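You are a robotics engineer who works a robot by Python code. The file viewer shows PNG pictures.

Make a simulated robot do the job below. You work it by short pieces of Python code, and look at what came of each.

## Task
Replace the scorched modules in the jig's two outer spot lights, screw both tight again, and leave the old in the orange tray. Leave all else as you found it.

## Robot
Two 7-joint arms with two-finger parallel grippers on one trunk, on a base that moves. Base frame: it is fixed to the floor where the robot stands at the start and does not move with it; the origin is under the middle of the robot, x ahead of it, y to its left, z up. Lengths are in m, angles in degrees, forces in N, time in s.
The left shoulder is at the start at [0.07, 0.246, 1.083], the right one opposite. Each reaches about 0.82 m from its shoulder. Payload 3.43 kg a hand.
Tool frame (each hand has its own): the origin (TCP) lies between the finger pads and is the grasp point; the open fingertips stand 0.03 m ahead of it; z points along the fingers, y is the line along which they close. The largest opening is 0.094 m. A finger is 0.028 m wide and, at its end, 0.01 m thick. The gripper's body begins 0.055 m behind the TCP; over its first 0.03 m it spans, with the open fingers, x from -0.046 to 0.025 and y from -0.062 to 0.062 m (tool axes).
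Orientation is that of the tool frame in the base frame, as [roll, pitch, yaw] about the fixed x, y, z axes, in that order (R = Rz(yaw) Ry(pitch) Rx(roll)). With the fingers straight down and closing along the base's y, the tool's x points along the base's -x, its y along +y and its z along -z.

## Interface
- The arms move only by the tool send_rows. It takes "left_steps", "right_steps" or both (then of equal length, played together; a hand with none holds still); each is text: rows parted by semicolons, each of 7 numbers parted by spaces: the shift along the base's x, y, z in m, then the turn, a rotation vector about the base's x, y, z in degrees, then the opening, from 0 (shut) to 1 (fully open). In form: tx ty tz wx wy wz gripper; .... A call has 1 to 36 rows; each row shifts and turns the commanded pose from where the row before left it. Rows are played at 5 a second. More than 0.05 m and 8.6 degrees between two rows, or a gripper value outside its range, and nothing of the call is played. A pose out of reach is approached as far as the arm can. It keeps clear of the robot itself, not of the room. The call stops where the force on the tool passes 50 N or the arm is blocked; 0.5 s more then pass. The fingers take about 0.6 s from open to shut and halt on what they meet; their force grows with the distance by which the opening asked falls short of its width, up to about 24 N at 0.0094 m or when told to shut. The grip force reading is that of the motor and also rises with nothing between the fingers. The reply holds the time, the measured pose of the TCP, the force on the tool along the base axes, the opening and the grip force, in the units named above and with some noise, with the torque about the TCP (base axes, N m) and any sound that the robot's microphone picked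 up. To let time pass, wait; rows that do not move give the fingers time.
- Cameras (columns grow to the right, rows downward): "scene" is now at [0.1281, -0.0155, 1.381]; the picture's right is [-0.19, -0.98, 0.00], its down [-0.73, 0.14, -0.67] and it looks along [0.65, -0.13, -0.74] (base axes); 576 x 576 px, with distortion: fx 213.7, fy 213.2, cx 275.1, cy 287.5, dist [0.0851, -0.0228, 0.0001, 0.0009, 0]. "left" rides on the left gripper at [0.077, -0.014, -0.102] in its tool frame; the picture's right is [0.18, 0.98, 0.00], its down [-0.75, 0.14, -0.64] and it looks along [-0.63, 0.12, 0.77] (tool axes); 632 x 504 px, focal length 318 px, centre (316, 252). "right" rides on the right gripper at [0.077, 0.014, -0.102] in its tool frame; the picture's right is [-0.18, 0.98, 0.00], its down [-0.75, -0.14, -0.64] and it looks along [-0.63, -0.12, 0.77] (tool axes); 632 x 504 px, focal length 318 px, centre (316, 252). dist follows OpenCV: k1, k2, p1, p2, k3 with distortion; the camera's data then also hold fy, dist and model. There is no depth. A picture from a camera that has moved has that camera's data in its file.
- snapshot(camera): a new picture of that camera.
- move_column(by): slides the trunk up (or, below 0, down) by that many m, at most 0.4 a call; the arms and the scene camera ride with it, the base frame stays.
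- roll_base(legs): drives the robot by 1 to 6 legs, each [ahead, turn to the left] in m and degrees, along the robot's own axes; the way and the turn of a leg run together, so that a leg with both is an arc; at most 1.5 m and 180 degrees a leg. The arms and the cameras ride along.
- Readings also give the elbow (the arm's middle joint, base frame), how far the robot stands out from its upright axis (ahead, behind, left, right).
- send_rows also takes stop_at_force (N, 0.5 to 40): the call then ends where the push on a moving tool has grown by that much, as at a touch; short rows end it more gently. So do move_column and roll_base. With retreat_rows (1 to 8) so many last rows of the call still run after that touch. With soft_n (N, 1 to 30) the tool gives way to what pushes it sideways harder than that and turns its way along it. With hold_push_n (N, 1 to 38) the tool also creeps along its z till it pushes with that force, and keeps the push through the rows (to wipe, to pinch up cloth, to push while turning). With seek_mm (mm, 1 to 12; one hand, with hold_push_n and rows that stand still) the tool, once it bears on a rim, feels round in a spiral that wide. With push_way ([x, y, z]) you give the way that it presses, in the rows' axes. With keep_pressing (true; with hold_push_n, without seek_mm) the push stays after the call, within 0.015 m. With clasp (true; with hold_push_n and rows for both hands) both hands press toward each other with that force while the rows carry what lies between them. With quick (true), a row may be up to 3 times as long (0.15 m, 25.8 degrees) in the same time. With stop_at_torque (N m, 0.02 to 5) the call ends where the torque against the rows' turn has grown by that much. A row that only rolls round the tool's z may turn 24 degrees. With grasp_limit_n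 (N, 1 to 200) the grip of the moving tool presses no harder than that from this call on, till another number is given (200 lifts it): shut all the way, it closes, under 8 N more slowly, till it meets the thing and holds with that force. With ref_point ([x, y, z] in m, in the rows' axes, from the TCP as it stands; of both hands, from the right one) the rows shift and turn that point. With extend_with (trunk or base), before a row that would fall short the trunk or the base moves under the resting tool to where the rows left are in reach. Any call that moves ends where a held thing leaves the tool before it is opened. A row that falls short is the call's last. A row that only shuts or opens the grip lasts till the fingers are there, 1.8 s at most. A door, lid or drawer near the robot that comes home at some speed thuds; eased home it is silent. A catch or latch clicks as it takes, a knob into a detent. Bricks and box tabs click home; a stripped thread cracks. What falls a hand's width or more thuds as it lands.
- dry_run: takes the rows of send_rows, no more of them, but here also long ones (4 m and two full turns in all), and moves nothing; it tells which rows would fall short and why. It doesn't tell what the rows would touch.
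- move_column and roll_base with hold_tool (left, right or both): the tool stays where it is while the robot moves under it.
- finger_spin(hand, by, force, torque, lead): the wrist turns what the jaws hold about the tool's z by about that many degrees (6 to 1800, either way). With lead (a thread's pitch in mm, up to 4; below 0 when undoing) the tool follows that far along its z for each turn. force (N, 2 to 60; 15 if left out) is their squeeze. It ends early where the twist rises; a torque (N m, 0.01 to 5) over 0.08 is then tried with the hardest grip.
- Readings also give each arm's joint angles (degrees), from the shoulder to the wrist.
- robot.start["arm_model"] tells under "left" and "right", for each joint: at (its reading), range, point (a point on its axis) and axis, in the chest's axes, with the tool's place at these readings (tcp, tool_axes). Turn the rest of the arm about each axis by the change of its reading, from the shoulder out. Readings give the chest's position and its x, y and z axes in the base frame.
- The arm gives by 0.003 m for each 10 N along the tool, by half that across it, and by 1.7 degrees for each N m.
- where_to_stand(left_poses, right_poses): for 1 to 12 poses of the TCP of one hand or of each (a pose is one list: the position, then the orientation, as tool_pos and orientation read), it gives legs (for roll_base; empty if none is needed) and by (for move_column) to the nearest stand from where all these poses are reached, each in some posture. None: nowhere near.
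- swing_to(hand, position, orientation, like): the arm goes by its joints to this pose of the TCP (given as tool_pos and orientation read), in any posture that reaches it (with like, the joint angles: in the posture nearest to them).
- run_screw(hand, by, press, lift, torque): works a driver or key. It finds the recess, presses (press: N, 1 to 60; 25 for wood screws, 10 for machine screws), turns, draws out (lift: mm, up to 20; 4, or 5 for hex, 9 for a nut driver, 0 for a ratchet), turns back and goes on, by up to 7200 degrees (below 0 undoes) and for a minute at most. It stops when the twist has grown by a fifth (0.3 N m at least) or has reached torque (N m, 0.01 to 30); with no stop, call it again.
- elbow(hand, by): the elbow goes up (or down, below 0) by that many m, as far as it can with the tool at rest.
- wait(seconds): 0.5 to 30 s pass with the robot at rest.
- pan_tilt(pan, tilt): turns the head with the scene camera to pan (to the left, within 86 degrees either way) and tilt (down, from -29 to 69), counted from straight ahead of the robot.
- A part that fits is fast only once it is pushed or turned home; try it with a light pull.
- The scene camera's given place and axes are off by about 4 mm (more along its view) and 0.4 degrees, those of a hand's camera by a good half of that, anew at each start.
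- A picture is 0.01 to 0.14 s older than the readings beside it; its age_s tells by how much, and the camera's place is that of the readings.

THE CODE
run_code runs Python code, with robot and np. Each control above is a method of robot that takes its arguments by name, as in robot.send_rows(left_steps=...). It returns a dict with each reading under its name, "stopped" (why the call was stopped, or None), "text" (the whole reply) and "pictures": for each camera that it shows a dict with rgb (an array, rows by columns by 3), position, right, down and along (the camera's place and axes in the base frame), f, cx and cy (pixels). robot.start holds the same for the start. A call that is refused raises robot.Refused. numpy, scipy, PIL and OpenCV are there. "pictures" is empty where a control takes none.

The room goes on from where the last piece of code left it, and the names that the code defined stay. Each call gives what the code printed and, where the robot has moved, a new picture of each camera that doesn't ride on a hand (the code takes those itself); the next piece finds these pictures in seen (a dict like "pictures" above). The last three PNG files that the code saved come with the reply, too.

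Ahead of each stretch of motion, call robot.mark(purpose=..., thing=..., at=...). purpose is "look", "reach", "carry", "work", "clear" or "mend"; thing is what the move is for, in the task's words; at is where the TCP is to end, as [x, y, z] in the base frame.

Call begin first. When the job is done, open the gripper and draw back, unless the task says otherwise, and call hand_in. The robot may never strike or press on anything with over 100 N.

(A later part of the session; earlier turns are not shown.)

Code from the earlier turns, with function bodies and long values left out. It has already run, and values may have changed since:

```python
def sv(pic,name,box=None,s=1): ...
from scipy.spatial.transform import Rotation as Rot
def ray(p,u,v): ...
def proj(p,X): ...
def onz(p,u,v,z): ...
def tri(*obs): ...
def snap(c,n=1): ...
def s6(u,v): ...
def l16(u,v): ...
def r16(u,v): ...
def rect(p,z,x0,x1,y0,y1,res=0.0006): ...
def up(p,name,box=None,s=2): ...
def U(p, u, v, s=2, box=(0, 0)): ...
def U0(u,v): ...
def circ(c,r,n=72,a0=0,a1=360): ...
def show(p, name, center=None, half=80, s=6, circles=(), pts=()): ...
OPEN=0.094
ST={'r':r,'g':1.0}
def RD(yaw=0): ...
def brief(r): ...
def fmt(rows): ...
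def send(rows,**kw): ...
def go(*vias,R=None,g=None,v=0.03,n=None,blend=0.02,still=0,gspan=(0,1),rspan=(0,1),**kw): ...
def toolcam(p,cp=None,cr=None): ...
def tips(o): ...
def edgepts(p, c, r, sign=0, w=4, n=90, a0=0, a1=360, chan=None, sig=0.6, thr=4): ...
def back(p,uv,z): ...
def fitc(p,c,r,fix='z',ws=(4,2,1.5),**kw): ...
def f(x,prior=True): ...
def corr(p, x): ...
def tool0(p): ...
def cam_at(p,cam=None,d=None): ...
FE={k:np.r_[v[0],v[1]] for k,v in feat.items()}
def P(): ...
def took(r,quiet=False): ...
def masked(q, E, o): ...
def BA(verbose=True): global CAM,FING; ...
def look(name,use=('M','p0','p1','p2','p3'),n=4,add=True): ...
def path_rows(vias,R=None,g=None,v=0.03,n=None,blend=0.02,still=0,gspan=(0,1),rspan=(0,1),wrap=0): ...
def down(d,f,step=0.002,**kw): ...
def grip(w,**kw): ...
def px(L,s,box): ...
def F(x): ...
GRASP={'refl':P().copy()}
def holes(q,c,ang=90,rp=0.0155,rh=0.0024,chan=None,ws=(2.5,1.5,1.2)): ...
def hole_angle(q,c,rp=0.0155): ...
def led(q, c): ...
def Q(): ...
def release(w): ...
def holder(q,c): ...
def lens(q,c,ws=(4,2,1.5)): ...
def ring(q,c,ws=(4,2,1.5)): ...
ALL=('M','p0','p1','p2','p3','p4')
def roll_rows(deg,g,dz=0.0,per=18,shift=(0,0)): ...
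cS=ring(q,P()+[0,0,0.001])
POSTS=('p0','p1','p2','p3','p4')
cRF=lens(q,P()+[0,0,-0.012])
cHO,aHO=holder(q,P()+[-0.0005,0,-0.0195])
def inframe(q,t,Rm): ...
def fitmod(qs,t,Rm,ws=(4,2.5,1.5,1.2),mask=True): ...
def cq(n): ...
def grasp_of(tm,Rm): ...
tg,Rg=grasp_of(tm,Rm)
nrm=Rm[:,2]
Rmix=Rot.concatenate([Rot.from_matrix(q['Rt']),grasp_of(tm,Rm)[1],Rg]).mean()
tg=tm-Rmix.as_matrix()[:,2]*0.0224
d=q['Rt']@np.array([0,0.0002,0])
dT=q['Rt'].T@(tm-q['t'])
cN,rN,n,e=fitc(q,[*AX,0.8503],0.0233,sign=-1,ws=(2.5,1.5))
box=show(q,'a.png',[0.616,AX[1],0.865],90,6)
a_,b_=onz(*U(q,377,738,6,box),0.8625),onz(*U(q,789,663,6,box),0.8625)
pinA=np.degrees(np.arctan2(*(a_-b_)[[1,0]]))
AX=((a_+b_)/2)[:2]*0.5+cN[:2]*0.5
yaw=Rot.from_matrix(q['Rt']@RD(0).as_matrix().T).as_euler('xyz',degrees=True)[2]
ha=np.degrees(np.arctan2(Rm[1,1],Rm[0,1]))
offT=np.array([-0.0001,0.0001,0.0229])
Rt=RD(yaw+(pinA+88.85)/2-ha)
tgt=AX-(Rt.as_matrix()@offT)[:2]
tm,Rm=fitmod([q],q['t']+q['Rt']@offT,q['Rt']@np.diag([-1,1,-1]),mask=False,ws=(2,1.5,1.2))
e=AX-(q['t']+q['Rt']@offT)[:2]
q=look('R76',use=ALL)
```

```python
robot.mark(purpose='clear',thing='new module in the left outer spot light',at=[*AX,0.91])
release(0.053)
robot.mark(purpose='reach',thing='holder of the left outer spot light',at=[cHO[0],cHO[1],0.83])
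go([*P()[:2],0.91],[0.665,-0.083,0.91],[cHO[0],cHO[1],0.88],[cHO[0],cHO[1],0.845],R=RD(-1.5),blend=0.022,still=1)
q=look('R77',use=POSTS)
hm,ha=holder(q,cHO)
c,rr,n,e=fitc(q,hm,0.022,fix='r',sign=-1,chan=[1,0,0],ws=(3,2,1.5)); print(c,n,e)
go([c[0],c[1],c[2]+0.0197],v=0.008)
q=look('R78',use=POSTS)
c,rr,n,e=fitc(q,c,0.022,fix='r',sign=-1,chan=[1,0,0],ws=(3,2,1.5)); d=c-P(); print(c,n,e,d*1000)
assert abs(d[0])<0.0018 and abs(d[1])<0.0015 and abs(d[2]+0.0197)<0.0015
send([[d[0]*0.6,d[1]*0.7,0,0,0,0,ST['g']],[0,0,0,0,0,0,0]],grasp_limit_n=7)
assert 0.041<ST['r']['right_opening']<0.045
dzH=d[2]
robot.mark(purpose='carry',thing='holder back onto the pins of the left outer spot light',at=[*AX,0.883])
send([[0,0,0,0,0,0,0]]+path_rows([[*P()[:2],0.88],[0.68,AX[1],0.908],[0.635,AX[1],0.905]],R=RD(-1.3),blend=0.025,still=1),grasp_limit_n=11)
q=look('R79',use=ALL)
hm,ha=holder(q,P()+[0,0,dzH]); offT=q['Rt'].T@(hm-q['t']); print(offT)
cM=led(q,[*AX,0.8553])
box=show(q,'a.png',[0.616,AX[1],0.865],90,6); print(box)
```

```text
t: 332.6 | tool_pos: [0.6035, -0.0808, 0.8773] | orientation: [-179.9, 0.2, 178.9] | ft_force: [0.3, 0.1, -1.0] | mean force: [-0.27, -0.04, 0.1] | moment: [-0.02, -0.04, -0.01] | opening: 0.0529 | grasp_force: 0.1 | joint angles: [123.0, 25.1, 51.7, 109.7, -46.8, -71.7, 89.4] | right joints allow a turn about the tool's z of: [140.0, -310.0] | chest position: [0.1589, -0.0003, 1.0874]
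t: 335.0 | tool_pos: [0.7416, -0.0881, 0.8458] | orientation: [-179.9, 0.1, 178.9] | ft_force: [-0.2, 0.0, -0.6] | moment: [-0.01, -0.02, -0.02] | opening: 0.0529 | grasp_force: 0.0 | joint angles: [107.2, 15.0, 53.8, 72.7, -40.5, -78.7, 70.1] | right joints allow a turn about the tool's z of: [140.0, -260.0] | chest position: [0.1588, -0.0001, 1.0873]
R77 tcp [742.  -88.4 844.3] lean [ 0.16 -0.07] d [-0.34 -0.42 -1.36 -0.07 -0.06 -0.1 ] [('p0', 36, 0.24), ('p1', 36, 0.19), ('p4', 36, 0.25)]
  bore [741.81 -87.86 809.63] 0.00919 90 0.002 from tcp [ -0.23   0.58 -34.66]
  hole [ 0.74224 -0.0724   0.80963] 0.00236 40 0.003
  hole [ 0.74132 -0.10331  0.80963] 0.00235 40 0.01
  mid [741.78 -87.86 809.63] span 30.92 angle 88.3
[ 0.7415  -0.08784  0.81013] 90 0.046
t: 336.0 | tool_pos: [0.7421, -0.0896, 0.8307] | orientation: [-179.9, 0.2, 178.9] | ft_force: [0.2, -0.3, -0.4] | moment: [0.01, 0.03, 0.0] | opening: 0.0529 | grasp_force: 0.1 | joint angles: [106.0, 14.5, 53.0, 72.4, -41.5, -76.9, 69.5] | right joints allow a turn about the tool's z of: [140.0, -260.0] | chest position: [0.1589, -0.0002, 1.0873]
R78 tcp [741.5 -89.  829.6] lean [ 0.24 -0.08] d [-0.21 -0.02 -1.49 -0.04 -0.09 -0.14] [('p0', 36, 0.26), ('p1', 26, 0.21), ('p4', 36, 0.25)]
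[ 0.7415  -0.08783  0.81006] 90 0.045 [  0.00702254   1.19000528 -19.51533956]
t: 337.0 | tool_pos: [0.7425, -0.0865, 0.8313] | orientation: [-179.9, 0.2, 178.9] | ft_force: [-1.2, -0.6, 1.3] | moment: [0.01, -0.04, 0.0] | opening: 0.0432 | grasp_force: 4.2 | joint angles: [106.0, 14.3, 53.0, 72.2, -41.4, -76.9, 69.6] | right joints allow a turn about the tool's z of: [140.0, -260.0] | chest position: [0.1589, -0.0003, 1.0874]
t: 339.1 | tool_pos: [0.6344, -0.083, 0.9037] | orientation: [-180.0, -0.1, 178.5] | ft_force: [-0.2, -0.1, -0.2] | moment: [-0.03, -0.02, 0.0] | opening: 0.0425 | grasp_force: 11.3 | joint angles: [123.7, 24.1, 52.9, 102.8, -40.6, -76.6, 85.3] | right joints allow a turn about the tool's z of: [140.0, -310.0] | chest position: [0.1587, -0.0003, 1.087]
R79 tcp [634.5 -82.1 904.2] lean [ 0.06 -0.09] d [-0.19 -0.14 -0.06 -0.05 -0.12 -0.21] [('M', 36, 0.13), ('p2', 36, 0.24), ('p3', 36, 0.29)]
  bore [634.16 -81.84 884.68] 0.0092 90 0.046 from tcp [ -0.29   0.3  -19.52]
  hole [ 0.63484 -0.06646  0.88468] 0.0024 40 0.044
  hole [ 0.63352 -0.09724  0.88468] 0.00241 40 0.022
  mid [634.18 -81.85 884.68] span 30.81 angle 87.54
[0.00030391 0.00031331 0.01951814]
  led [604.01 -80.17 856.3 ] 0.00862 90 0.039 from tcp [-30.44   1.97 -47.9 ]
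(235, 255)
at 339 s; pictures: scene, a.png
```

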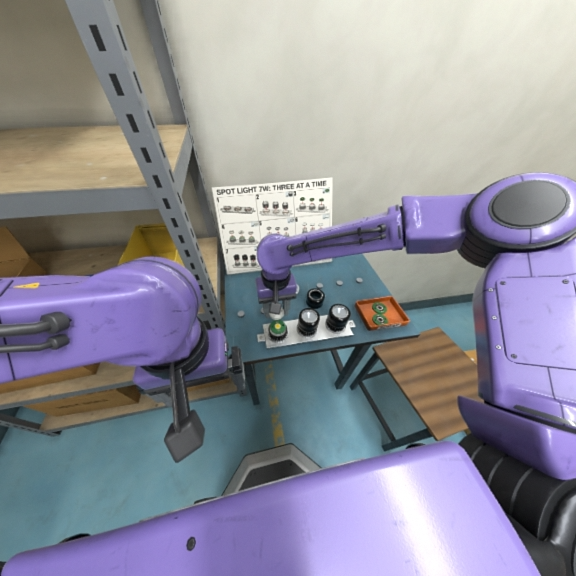

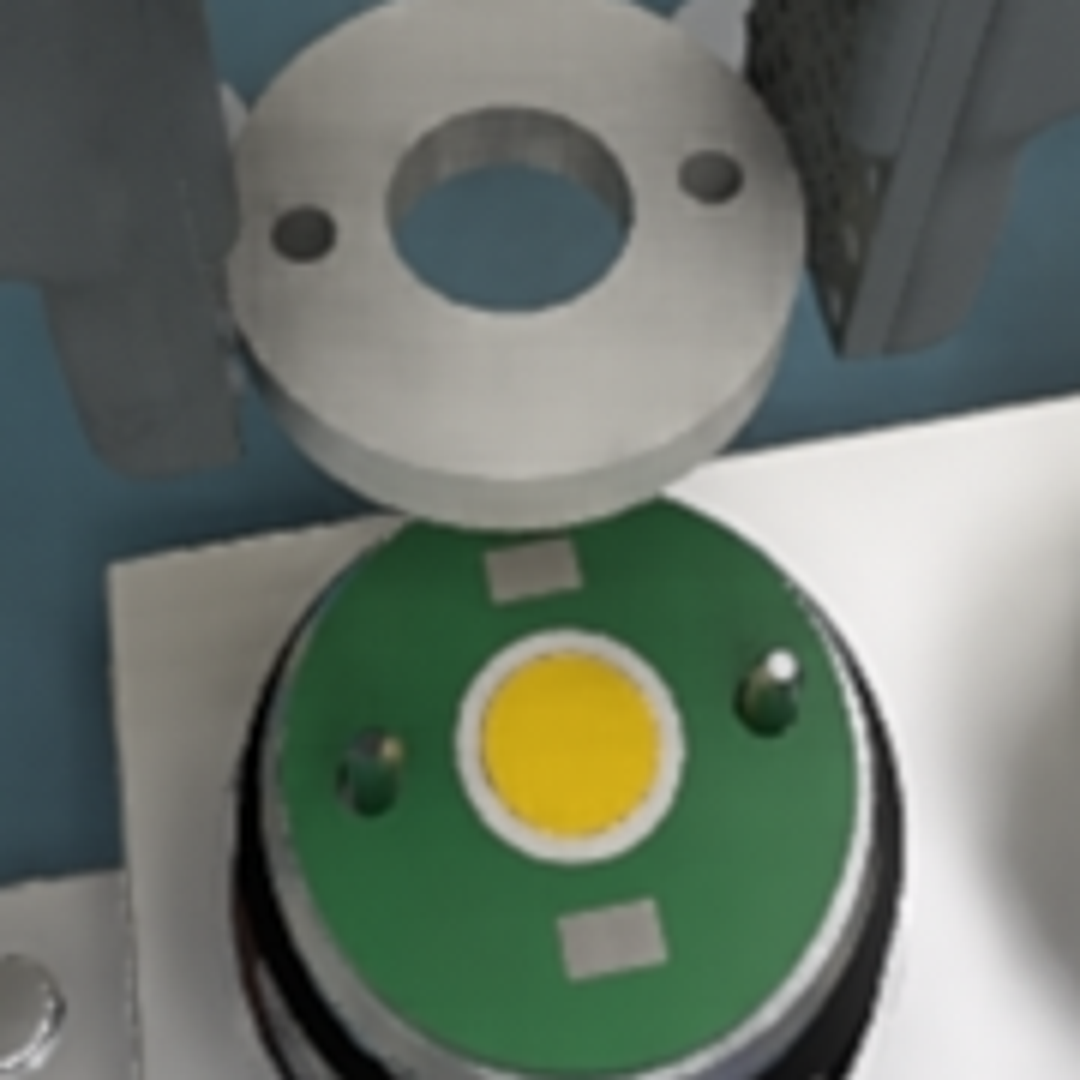

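```python
a_,b_=onz(*U(q,370,742,6,box),0.8625),onz(*U(q,782,664,6,box),0.8625); pinA=np.degrees(np.arctan2(*(a_-b_)[[1,0]])); print((a_+b_)/2,np.linalg.norm(a_-b_),pinA)
AX=((a_+b_)/2)[:2]*0.7+cM[:2]*0.3; print(AX)
yaw=Rot.from_matrix(q['Rt']@RD(0).as_matrix().T).as_euler('xyz',degrees=True)[2]
Rt=RD(yaw+(pinA+88.6)/2-ha); tgt=AX-(Rt.as_matrix()@offT)[:2]
go([*tgt,0.902],[*tgt,0.893],R=Rt,v=0.012,blend=0.008,still=1)
q=look('R80',use=ALL)
hm,ha=holder(q,q['t']+q['Rt']@offT); e=AX-hm[:2]; print('err',e*1000)
assert np.linalg.norm(e)<0.0018
send([[e[0]*0.7+0.0001,e[1]*0.7,-0.001,0,0,0,0]]+[[0,0,-0.0016,0,0,0,0]]*9,stop_at_force=2.5)
q=look('R81',use=ALL)
hm,ha=holder(q,q['t']+q['Rt']@offT)
print(show(q,'a.png',[*AX,0.858],75,8,[([*AX,0.8636],0.022)]))
```

```text
[ 0.60468867 -0.08082126  0.8625    ] 0.031116102049791216 88.57648748617906
[ 0.60448507 -0.08062588]
t: 340.2 | tool_pos: [0.6057, -0.0809, 0.8939] | orientation: [-179.9, 0.1, 179.4] | ft_force: [0.0, 0.0, 0.3] | moment: [0.0, 0.0, -0.01] | opening: 0.0425 | grasp_force: 10.8 | joint angles: [124.7, 25.4, 52.4, 109.5, -44.1, -73.6, 88.4] | right joints allow a turn about the tool's z of: [140.0, -310.0] | chest position: [0.1587, -0.0007, 1.0879]
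R80 tcp [604.7 -80.7 893.5] lean [-0.01 -0.1 ] d [-0.82  0.03 -0.29 -0.    0.05 -0.09] [('M', 36, 0.11), ('p4', 21, 0.17)]
  bore [604.41 -80.42 873.99] 0.00915 90 0.049 from tcp [ -0.29   0.28 -19.52]
  hole [ 0.60478 -0.06503  0.87399] 0.00239 40 0.023
  hole [ 0.60403 -0.09583  0.87399] 0.00242 40 0.024
  mid [604.4  -80.43 873.99] span 30.81 angle 88.61
err [ 0.08007219 -0.19588221]
t: 342.5 | tool_pos: [0.604, -0.0818, 0.8836] | orientation: [-179.9, 0.1, 179.5] | ft_force: [-0.3, -0.9, 1.1] | moment: [0.05, -0.03, -0.01] | opening: 0.0425 | grasp_force: 11.3 | joint angles: [123.9, 24.9, 51.6, 109.6, -45.4, -72.0, 88.3] | right joints allow a turn about the tool's z of: [140.0, -310.0] | chest position: [0.1584, -0.0008, 1.0879] | stopped in row 9 (right hand): the force on the tool changed by as much as was asked; the commanded pose now lies on the row's line, as far along as the tool got
R81 tcp [604.1 -80.5 883.6] lean [ 0.01 -0.12] d [-0.25  0.07 -0.36 -0.02  0.03 -0.1 ] [('M', 36, 0.13), ('p4', 21, 0.12)]
  bore [603.77 -80.19 864.07] 0.00918 90 0.045 from tcp [ -0.3    0.28 -19.52]
  hole [ 0.60411 -0.06481  0.86407] 0.00238 40 0.04
  hole [ 0.60341 -0.09562  0.86407] 0.0024 40 0.043
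  mid [603.76 -80.22 864.07] span 30.82 angle 88.7
(244, 219)
at 343 s; pictures: scene, a.png
```

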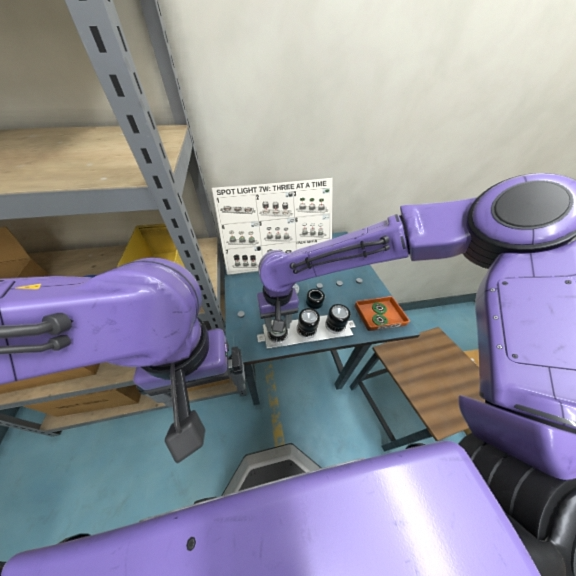

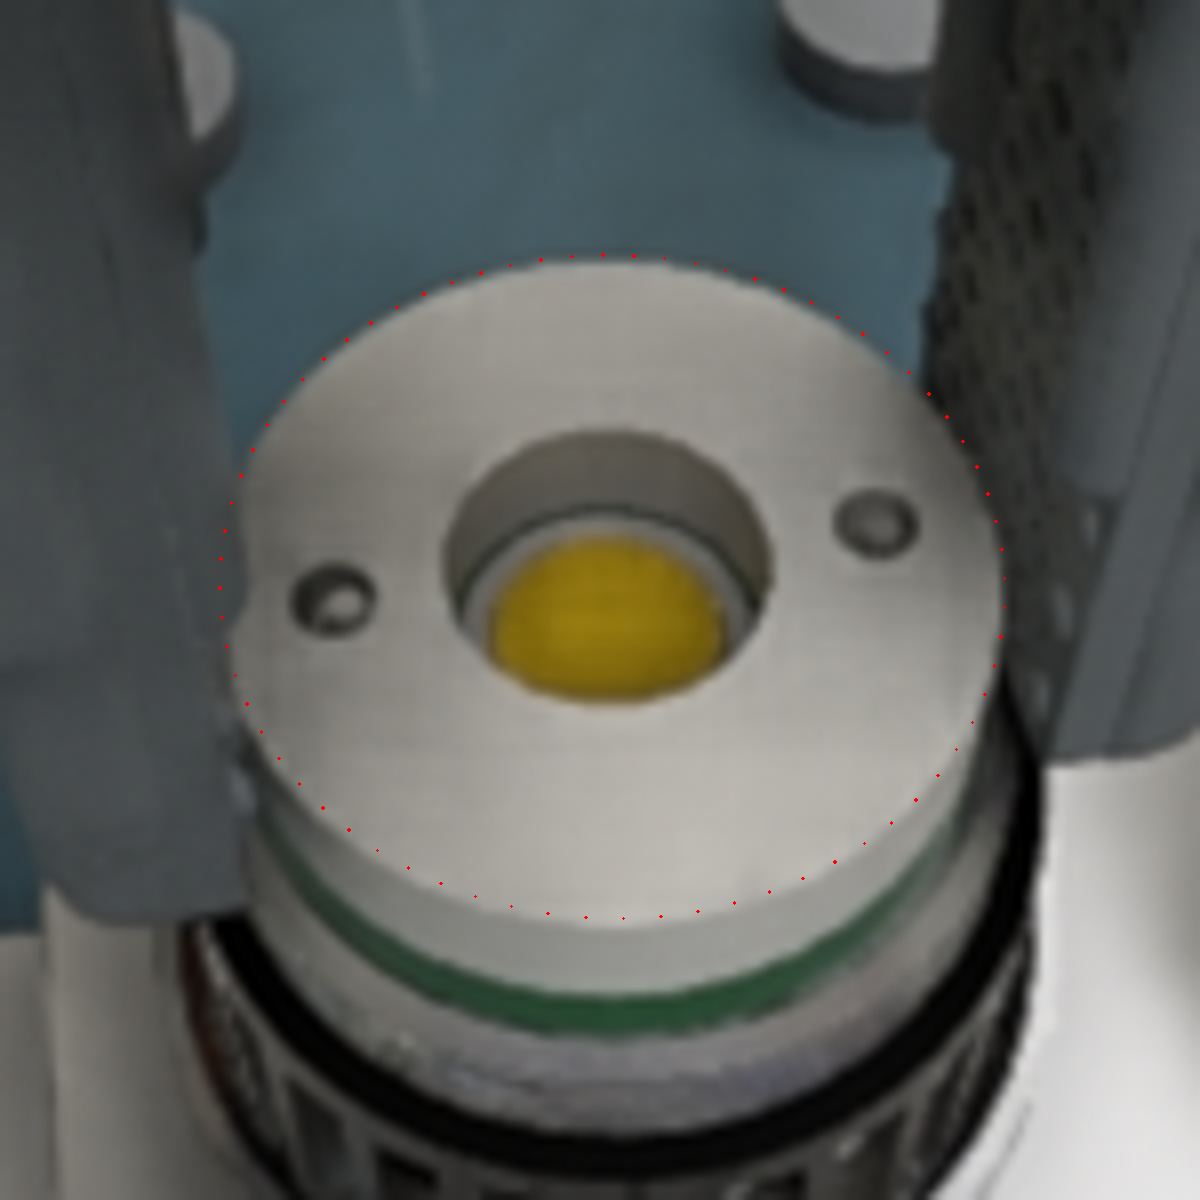

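```python
robot.mark(purpose='clear',thing='holder of the left outer spot light',at=[*AX,0.915])
release(0.055)
q=look('R82',use=ALL); print(fitc(q,[*AX,0.8639],0.022,fix='r',sign=-1,chan=[1,0,0],ws=(3,2,1.5)))
robot.mark(purpose='reach',thing='lens and reflector of the left outer spot light',at=[cRF[0],cRF[1],0.837])
go([*P()[:2],0.915],[0.67,-0.095,0.915],[cRF[0],cRF[1],0.895],[cRF[0],cRF[1],0.86],R=RD(0),blend=0.025,still=1)
q=look('R83',use=POSTS)
c=lens(q,cRF)
assert np.linalg.norm((c-cRF)[:2])<0.003
go([c[0],c[1],cRF[2]+0.012],R=RD(0),v=0.01)
q=look('R84',use=POSTS)
c=lens(q,c)
c,rr,n,e=fitc(q,c,0.02312,fix='r',sign=-1,chan=[1,0,0],a0=-80,a1=80,ws=(2,1.5)); d=c-P(); print(d*1000)
assert abs(d[0])<0.0018 and abs(d[1])<0.0015 and abs(d[2]+0.012)<0.002
dzL=d[2]
send([[d[0]*0.6,d[1]*0.8,0,0,0,0,ST['g']],[0,0,0,0,0,0,0]],grasp_limit_n=7)
assert 0.044<ST['r']['right_opening']<0.047
robot.mark(purpose='carry',thing='lens and reflector back onto the left outer spot light',at=[*AX,0.893])
send([[0,0,0,0,0,0,0]]+path_rows([[*P()[:2],0.895],[0.69,-0.085,0.918],[0.634,AX[1],0.914]],R=RD(0),blend=0.03,still=1),grasp_limit_n=12)
q=look('R85',use=ALL)
c=lens(q,P()+[0,0,dzL]); off1=q['Rt'].T@(c-q['t'])
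c,rr,n,e=fitc(q,c,0.02312,fix='r',sign=-1,chan=[1,0,0],a0=-80,a1=80,ws=(2,1.5)); offT=q['Rt'].T@(c-q['t']); print(off1*1000,offT*1000)
hm,ha=holder(q,[*AX,0.8637])
print(show(q,'a.png',[0.619,AX[1],0.88],100,6,[(c,rr),(c-[0,0,.004],rr),(c-[0,0,.0113],rr)]))
```

```text
t: 343.1 | tool_pos: [0.6041, -0.0818, 0.8834] | orientation: [-179.9, 0.1, 179.4] | ft_force: [0.1, 0.5, -0.6] | mean force: [-0.13, 0.33, 0.22] | moment: [0.01, 0.02, -0.01] | opening: 0.055 | grasp_force: 0.1 | joint angles: [123.9, 24.8, 51.5, 109.6, -45.4, -72.0, 88.3] | right joints allow a turn about the tool's z of: [140.0, -310.0] | chest position: [0.1585, -0.0008, 1.0879]
R82 tcp [604.1 -80.6 883.3] lean [ 0.02 -0.12] d [-0.23 -0.04 -0.44 -0.01  0.02 -0.05] [('M', 28, 0.13), ('p0', 26, 0.32), ('p4', 36, 0.17)]
(array([ 0.60416, -0.08043,  0.86338]), 0.022, 76, 0.046)
t: 345.8 | tool_pos: [0.766, -0.1673, 0.8606] | orientation: [-179.9, -0.1, 179.9] | ft_force: [0.0, -0.3, -0.3] | moment: [0.02, 0.01, 0.02] | opening: 0.055 | grasp_force: 0.1 | joint angles: [108.6, 22.7, 51.9, 70.6, -38.5, -81.6, 60.1] | right joints allow a turn about the tool's z of: [160.0, -250.0] | chest position: [0.1586, -0.0008, 1.0882]
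R83 tcp [ 765.9 -168.1  859.4] lean [-0.24  0.12] d [-0.49 -0.79 -1.16  0.16  0.02 -0.08] [('p1', 36, 0.16), ('p2', 27, 0.18), ('p4', 19, 0.17)]
  lens [ 765.74 -167.69  824.63] 0.0231 90 0.046 from tcp [ -0.11   0.37 -34.78]
t: 346.9 | tool_pos: [0.7649, -0.168, 0.8377] | orientation: [-179.8, 0.2, -179.6] | ft_force: [0.0, 0.1, -0.2] | moment: [0.01, 0.04, 0.02] | opening: 0.055 | grasp_force: 0.1 | joint angles: [105.7, 22.7, 52.5, 70.2, -41.7, -79.3, 59.6] | right joints allow a turn about the tool's z of: [160.0, -250.0] | chest position: [0.1584, -0.001, 1.0884]
R84 tcp [ 765.8 -168.   836.6] lean [ 0.18 -0.12] d [ 0.25 -0.05 -0.95  0.09 -0.01 -0.18] [('p1', 36, 0.21), ('p4', 20, 0.19)]
  lens [ 765.53 -167.67  824.63] 0.02312 90 0.045 from tcp [ -0.3    0.31 -11.99]
[ -0.31232028   0.3083663  -11.97091983]
t: 348.2 | tool_pos: [0.7651, -0.1685, 0.839] | orientation: [-179.7, 0.1, -179.6] | ft_force: [-0.6, -0.1, 0.1] | moment: [0.0, 0.0, 0.05] | opening: 0.0459 | grasp_force: 6.9 | joint angles: [105.8, 22.7, 52.5, 70.3, -41.5, -79.3, 59.7] | right joints allow a turn about the tool's z of: [160.0, -250.0] | chest position: [0.1585, -0.0008, 1.0884]
t: 350.9 | tool_pos: [0.6349, -0.0801, 0.9121] | orientation: [-179.7, -0.2, 179.8] | ft_force: [-0.4, 0.1, 1.4] | moment: [-0.01, 0.01, 0.02] | opening: 0.0455 | grasp_force: 11.7 | joint angles: [124.2, 23.8, 53.4, 102.3, -39.4, -77.7, 84.1] | right joints allow a turn about the tool's z of: [140.0, -310.0] | chest position: [0.1584, -0.0007, 1.0881]
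R85 tcp [635.  -79.8 912. ] lean [-0.11 -0.2 ] d [ 0.02  0.19 -0.08  0.11 -0.1  -0.17] [('M', 36, 0.1), ('p2', 36, 0.26), ('p3', 34, 0.28)]
  lens [634.62 -79.61 899.99] 0.02311 87 0.056 from tcp [ -0.38   0.15 -11.97]
[ 0.35858541  0.19421545 11.97092755] [ 0.36849072  0.18423169 11.99098271]
  bore [604.37 -80.22 863.7 ] 0.00923 90 0.041 from tcp [-30.63  -0.46 -48.26]
  hole [ 0.60477 -0.06483  0.8637 ] 0.00235 40 0.002
  hole [ 0.6039  -0.09571  0.8637 ] 0.00234 40 0.038
  mid [604.34 -80.27 863.7 ] span 30.89 angle 88.39
(228, 232)
at 351 s; pictures: scene, a.png
```

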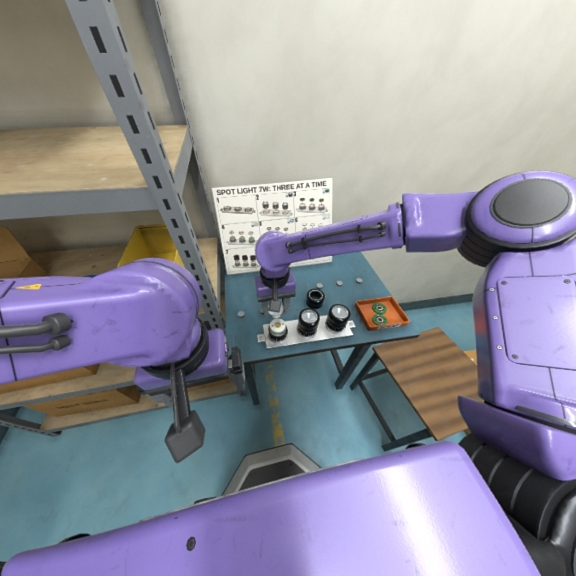

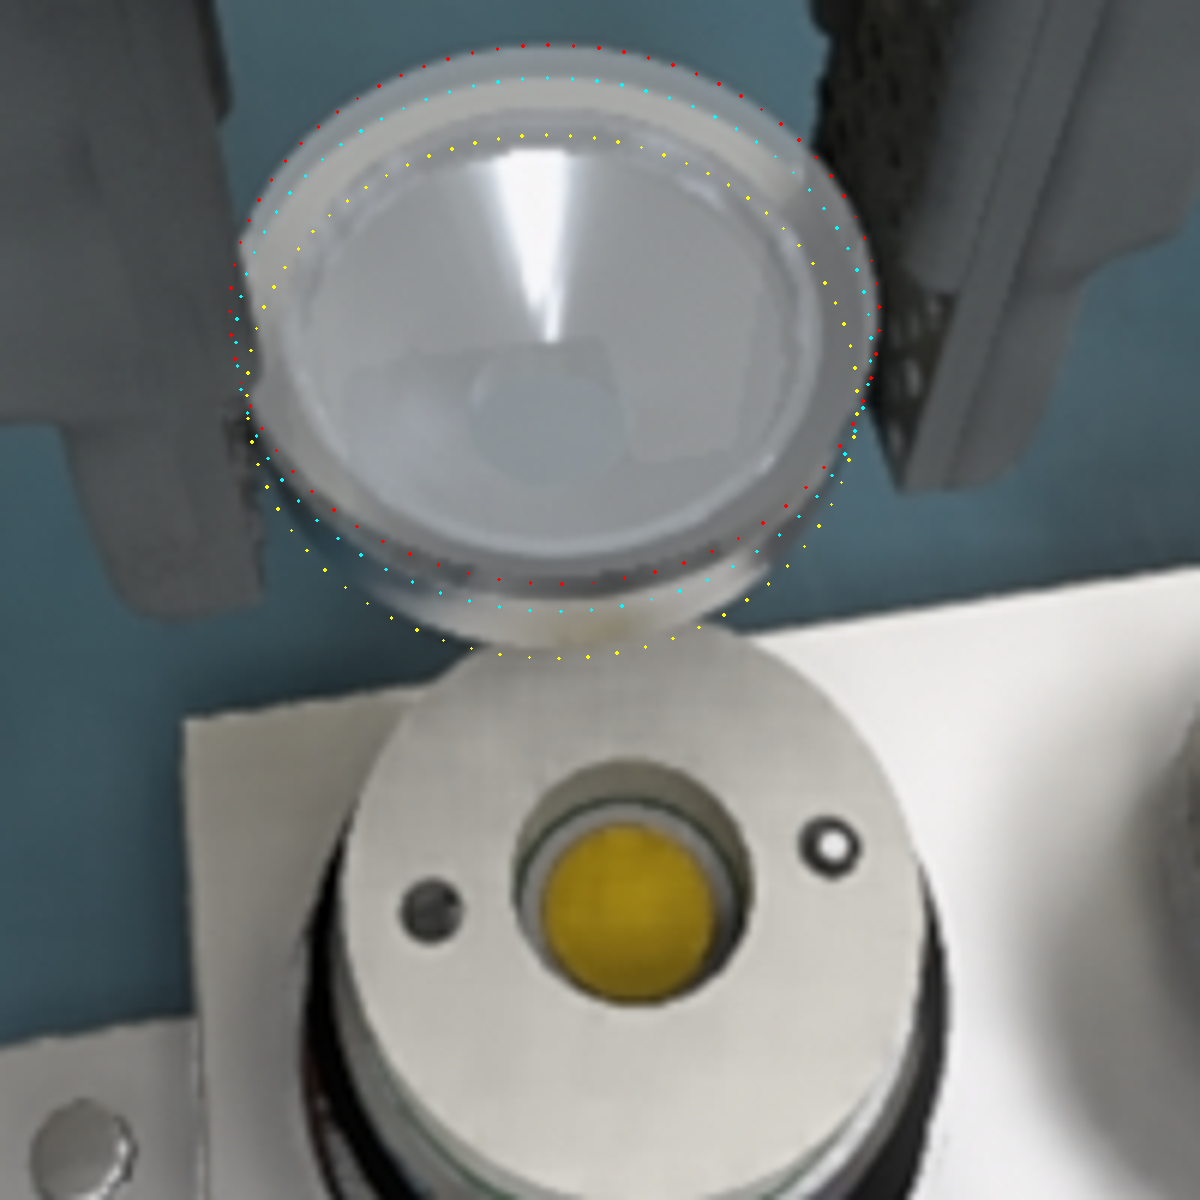

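```python
AX=hm[:2].copy(); offT=np.array([0.00015,0.00018,0.012])
Rt=RD(0); tgt=AX-(Rt.as_matrix()@offT)[:2]
go([*tgt,0.911],[*tgt,0.903],R=Rt,v=0.012,blend=0.008,still=1)
q=look('R86',use=ALL)
foot=q['t']+q['Rt']@(offT+[0,0,0.0236]); e=AX-foot[:2]; print('err',e*1000)
assert np.linalg.norm(e)<0.0018
send([[e[0]*0.7+0.0002,e[1]*0.7,-0.001,0,0,0,0]]+[[0,0,-0.0016,0,0,0,0]]*9,stop_at_force=2.5)
q=look('R87',use=ALL)
c=lens(q,q['t']+q['Rt']@offT)
print(show(q,'a.png',[*AX,0.868],90,6,[([*AX,0.8805],0.0231),([*AX,0.8692],0.0231)]))
```

```text
t: 352.2 | tool_pos: [0.6024, -0.08, 0.9045] | orientation: [-179.9, -0.1, -179.7] | ft_force: [-0.1, -0.5, -0.9] | moment: [0.0, -0.01, -0.03] | opening: 0.0455 | grasp_force: 11.6 | joint angles: [126.7, 24.9, 51.9, 109.6, -41.8, -73.9, 86.9] | right joints allow a turn about the tool's z of: [140.0, -310.0] | chest position: [0.1586, -0.0008, 1.0881]
R86 tcp [603.4 -79.3 903.8] lean [-0.1  -0.25] d [ 0.25 -0.21 -0.71 -0.09 -0.03 -0.14] [('M', 36, 0.13), ('p0', 18, 0.13), ('p2', 17, 0.35), ('p3', 18, 0.28), ('p4', 23, 0.23)]
err [ 1.14911043 -0.9462346 ]
t: 354.6 | tool_pos: [0.6038, -0.0802, 0.8935] | orientation: [-179.9, -0.1, -179.7] | ft_force: [-0.3, -0.3, 0.8] | moment: [0.05, 0.02, 0.0] | opening: 0.0455 | grasp_force: 12.3 | joint angles: [124.8, 24.9, 52.0, 109.3, -43.9, -73.3, 87.2] | right joints allow a turn about the tool's z of: [140.0, -310.0] | chest position: [0.1585, -0.0007, 1.0883] | stopped in row 10 (right hand): the force on the tool changed by as much as was asked; the commanded pose now lies on the row's line, as far along as the tool got
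R87 tcp [605.1 -80.1 892.7] lean [-0.08 -0.2 ] d [ 0.38  0.08 -0.76 -0.06  0.01 -0.12] [('M', 36, 0.13), ('p0', 17, 0.14), ('p4', 22, 0.14)]
  lens [604.73 -79.96 880.73] 0.02311 87 0.051 from tcp [ -0.32   0.14 -12.  ]
(230, 205)
at 355 s; pictures: scene, a.png
```

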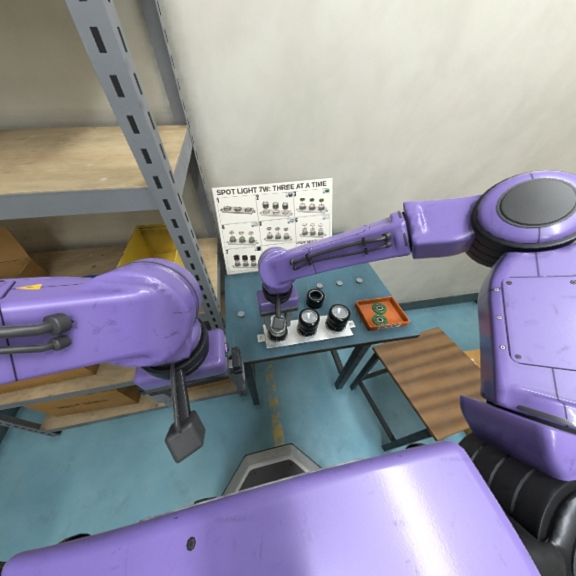

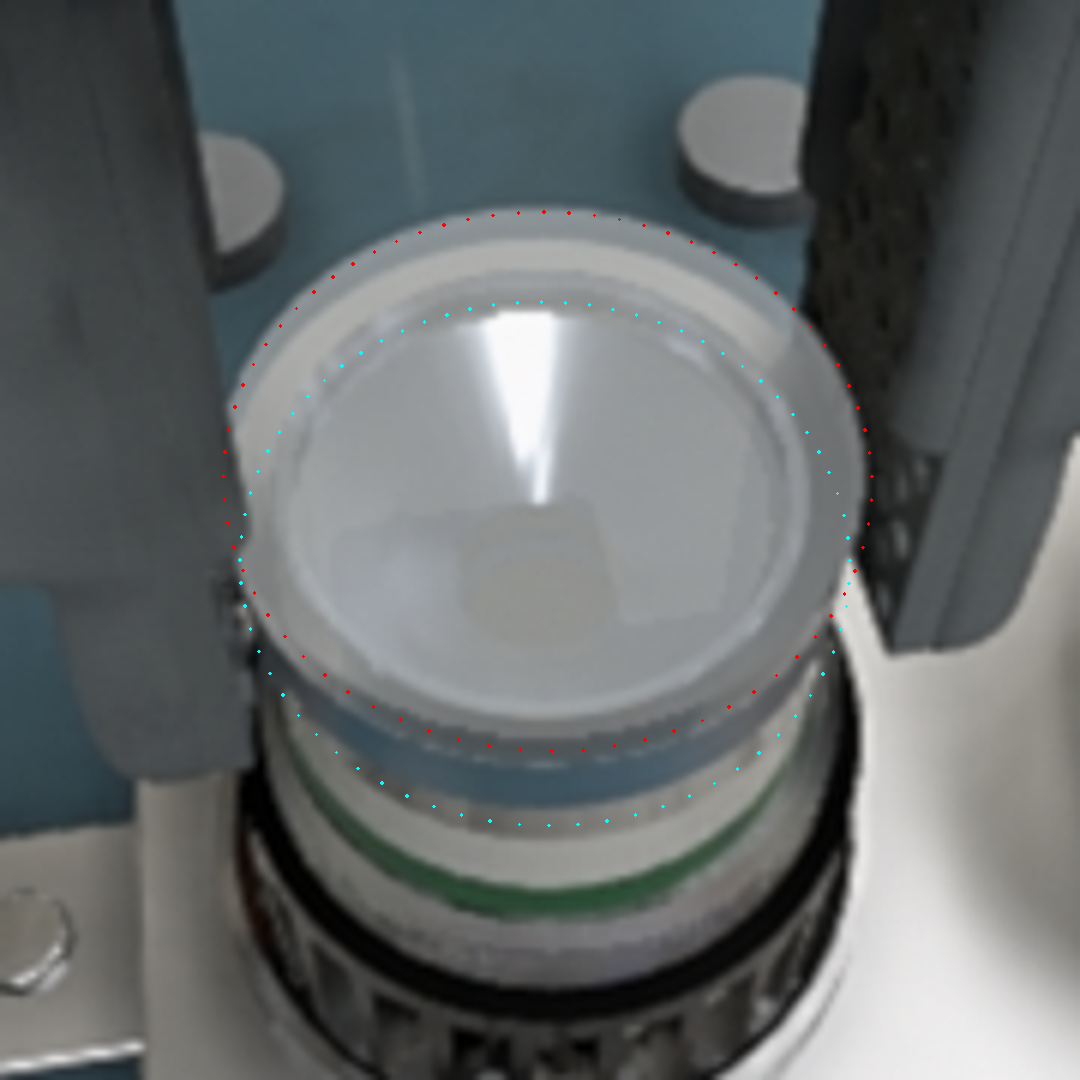

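```python
robot.mark(purpose='clear',thing='lens and reflector of the left outer spot light',at=[*AX,0.928])
release(0.056)
q=look('R88',use=ALL); cL=lens(q,[*AX,0.8805]); show(q,'b.png',[*AX,0.868],90,6,[(cL,0.0231),(cL-[0,0,.0113],0.0231)])
robot.mark(purpose='reach',thing='shell of the left outer spot light',at=[cS[0],cS[1],0.843])
go([*P()[:2],0.93],[cS[0],cS[1],0.925],[cS[0],cS[1],0.878],R=RD(0),g=0.069/OPEN,gspan=(0.2,0.7),blend=0.02,still=1)
q=look('R89',use=POSTS)
c=ring(q,cS)
go([c[0],c[1],c[2]+0.0008],R=RD(0),v=0.014)
q=look('R90',use=POSTS)
c=ring(q,c); d=c-P()
assert np.linalg.norm(d[:2])<0.002
send([[d[0]*0.6,d[1]*0.7,0,0,0,0,ST['g']],[0,0,0,0,0,0,0]],grasp_limit_n=200)
AX=np.array([0.6048,-0.0805])
robot.mark(purpose='carry',thing='shell back onto the left outer spot light',at=[*AX,0.889])
go([*P()[:2],0.94],[*AX,0.94],[*AX,0.927],R=RD(0),blend=0.025,still=1)
q=look('R91',use=ALL)
c=ring(q,P()+[0,0,-0.001]); offT=q['Rt'].T@(c-q['t'])
foot=q['t']+q['Rt']@(offT+[0,0,0.04]); e=AX-foot[:2]; print('err',e*1000,foot)
print(show(q,'a.png',[*AX,0.895],100,6,[([*AX,0.8805],0.0231),([*AX,0.8692],0.0231),(foot,0.029)]))
```

```text
t: 355.2 | tool_pos: [0.6039, -0.0806, 0.8933] | orientation: [179.7, 0.1, -179.7] | ft_force: [-0.3, -0.4, 0.2] | mean force: [-0.17, -0.5, 0.38] | moment: [0.04, 0.04, -0.02] | opening: 0.0556 | grasp_force: 0.1 | joint angles: [124.7, 25.4, 52.0, 109.6, -44.2, -72.8, 87.0] | right joints allow a turn about the tool's z of: [140.0, -310.0] | chest position: [0.1585, -0.0009, 1.0884]
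R88 tcp [605.1 -80.4 892.6] lean [0.06 0.27] d [ 0.54 -0.21 -0.56 -0.05 -0.   -0.06] [('M', 30, 0.13), ('p0', 30, 0.18), ('p4', 36, 0.11)]
  lens [605.01 -80.   880.5 ] 0.02303 90 0.049 from tcp [ -0.09   0.43 -12.11]
t: 358.0 | tool_pos: [0.7033, -0.2303, 0.878] | orientation: [179.9, 0.2, 179.9] | ft_force: [-0.2, -0.4, -0.3] | moment: [0.01, 0.03, -0.01] | opening: 0.0684 | grasp_force: 0.0 | joint angles: [118.8, 39.4, 47.6, 92.8, -44.9, -79.6, 63.3] | right joints allow a turn about the tool's z of: [170.0, -250.0] | chest position: [0.1585, -0.0009, 1.0883]
R89 tcp [ 704.  -229.9  877.4] lean [0.16 0.19] d [-0.41 -0.11 -0.61  0.13 -0.01 -0.04] [('p1', 36, 0.19), ('p3', 36, 0.22), ('p4', 36, 0.14)]
  ring [ 704.86 -229.82  841.81] 90 0.002 from tcp [  0.88   0.08 -35.6 ]
t: 359.1 | tool_pos: [0.7056, -0.2299, 0.8443] | orientation: [180.0, 0.1, 179.9] | ft_force: [0.8, -0.7, -0.6] | moment: [-0.01, -0.01, 0.05] | opening: 0.0684 | grasp_force: 0.1 | joint angles: [114.2, 38.8, 47.7, 91.6, -48.8, -75.8, 62.5] | right joints allow a turn about the tool's z of: [170.0, -250.0] | chest position: [0.1593, -0.0002, 1.0898]
R90 tcp [ 705.  -230.3  842.8] lean [0.2  0.15] d [-0.69 -0.33 -2.24  0.1  -0.04 -0.07] [('p1', 36, 0.15), ('p3', 36, 0.28), ('p4', 36, 0.13)]
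  ring [ 704.88 -229.79  841.67] 90 0.002 from tcp [-0.12  0.47 -1.13]
t: 360.2 | tool_pos: [0.7059, -0.2299, 0.8443] | orientation: [180.0, 0.1, 180.0] | ft_force: [0.4, 0.0, 0.0] | moment: [0.02, -0.04, -0.01] | opening: 0.058 | grasp_force: 23.7 | joint angles: [114.2, 38.7, 47.6, 91.4, -48.7, -75.7, 62.4] | right joints allow a turn about the tool's z of: [170.0, -250.0] | chest position: [0.1592, -0.0, 1.0897]
t: 363.1 | tool_pos: [0.6036, -0.0813, 0.9261] | orientation: [180.0, 0.1, 179.9] | ft_force: [0.0, 1.6, -0.4] | moment: [0.02, 0.02, 0.0] | opening: 0.058 | grasp_force: 23.9 | joint angles: [129.8, 25.8, 53.0, 109.7, -37.9, -76.9, 86.9] | right joints allow a turn about the tool's z of: [140.0, -310.0] | chest position: [0.1599, 0.0009, 1.0829]
R91 tcp [603.1 -80.  925.7] lean [0.18 0.01] d [-0.27  0.04 -0.77  0.03 -0.13 -0.14] [('M', 27, 0.12), ('p2', 36, 0.26), ('p3', 36, 0.26)]
  ring [602.79 -79.93 925.38] 90 0.033 from tcp [-0.33  0.12 -0.31]
err [ 1.883482   -0.58044423] [ 0.60291652 -0.07991956  0.8853802 ]
(220, 198)
at 363 s; pictures: scene, b.png, a.png
```

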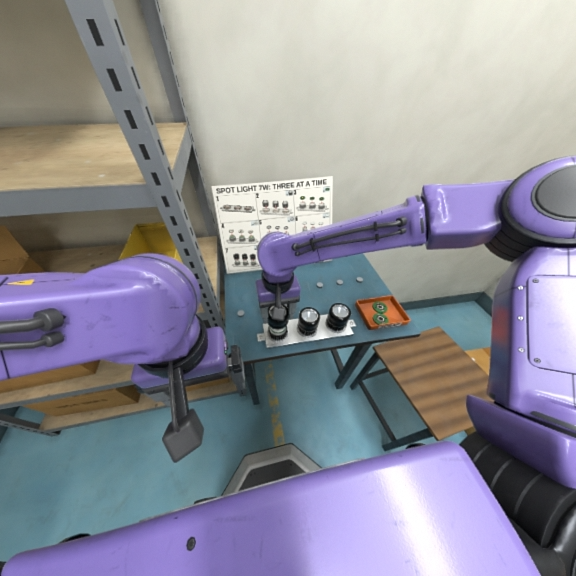

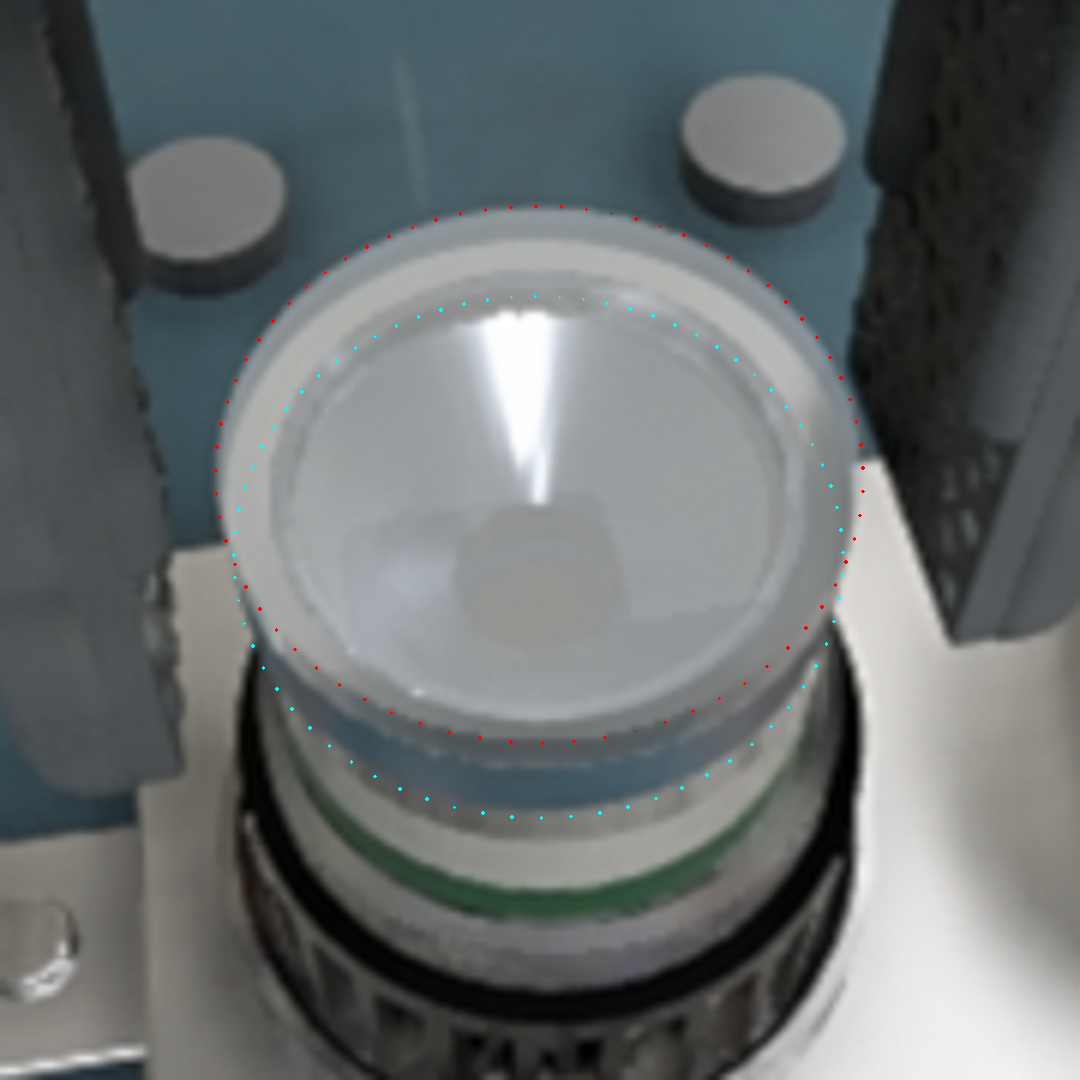

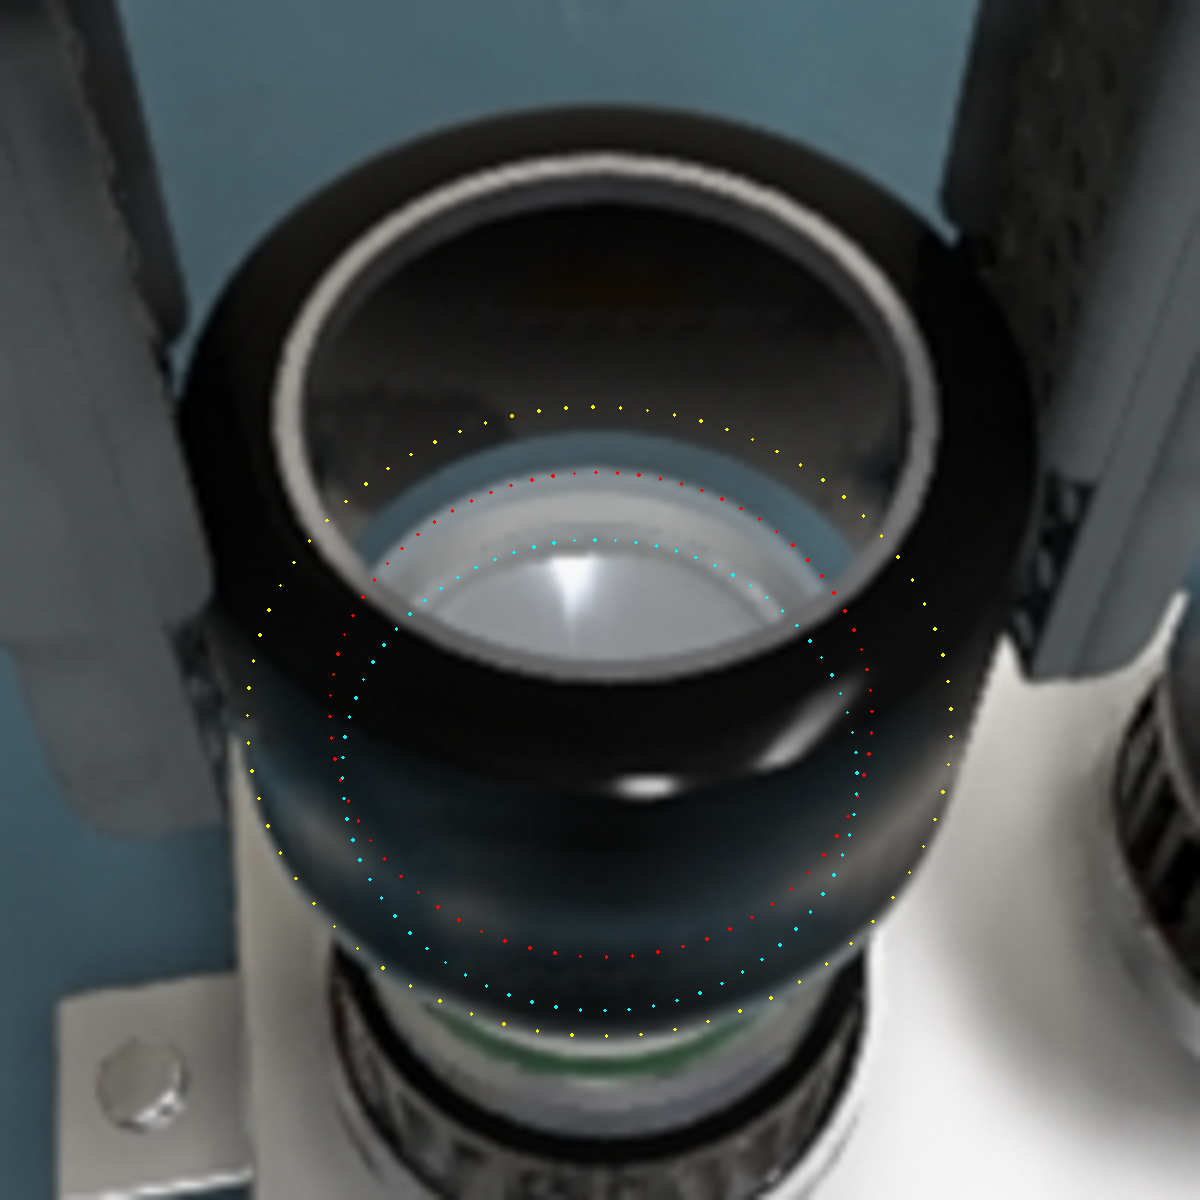

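```python
send([[e[0]*0.5,e[1]*0.3,-0.0005,0,0,0,0],[e[0]*0.5,e[1]*0.3,-0.001,0,0,0,0]])
q=look('R92',use=ALL)
foot=q['t']+q['Rt']@(offT+[0,0,0.04]); e=AX-foot[:2]; print('err',e*1000,foot)
assert np.linalg.norm(e)<0.0012
send([[e[0]*0.7+0.0001,e[1]*0.5,-0.0015,0,0,0,0]]+[[0,0,-0.003,0,0,0,0]]*2+[[0.00004,0,-0.004,0,0,0,0]]*6+[[0,0,-0.0015,0,0,0,0]]*8,stop_at_force=3)
q=look('R93',use=ALL)
c=ring(q,q['t']+q['Rt']@offT); print('top over the middle light',(c[2]-FE['M'][2])*1000)
print(show(q,'a.png',[*AX,0.865],100,6))
```

```text
t: 363.7 | tool_pos: [0.6048, -0.0806, 0.9239] | orientation: [180.0, 0.1, 179.9] | ft_force: [0.6, -0.3, -0.5] | moment: [0.05, 0.03, -0.02] | opening: 0.058 | grasp_force: 24.0 | joint angles: [129.5, 25.7, 52.9, 109.2, -38.0, -76.8, 86.6] | right joints allow a turn about the tool's z of: [140.0, -310.0] | chest position: [0.1598, 0.001, 1.0828]
R92 tcp [605.1 -80.4 924.3] lean [0.14 0.06] d [-0.48 -0.46 -0.17  0.07 -0.09 -0.14] [('M', 28, 0.12), ('p2', 36, 0.24), ('p3', 36, 0.31)]
err [-0.04417563 -0.23529149] [ 0.60484418 -0.08026471  0.88403823]
t: 367.2 | tool_pos: [0.6048, -0.0816, 0.888] | orientation: [180.0, 0.1, 180.0] | ft_force: [0.2, -0.6, 1.9] | moment: [0.0, 0.01, 0.04] | opening: 0.058 | grasp_force: 24.2 | joint angles: [125.7, 24.6, 51.1, 109.4, -43.4, -72.2, 86.8] | right joints allow a turn about the tool's z of: [140.0, -310.0] | chest position: [0.1596, 0.0011, 1.0826] | stopped in row 15 (right hand): the force on the tool changed by as much as was asked; the commanded pose now lies on the row's line, as far along as the tool got
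R93 tcp [605.3 -80.5 887.9] lean [0.09 0.  ] d [-0.27  0.39 -0.52  0.01 -0.04 -0.11] [('M', 28, 0.13), ('p0', 22, 0.38), ('p4', 19, 0.14)]
  ring [605.04 -80.38 887.58] 90 0.037 from tcp [-0.29  0.1  -0.35]
top over the middle light 4.192291808278958
(220, 193)
at 367 s; pictures: scene, a.png
```

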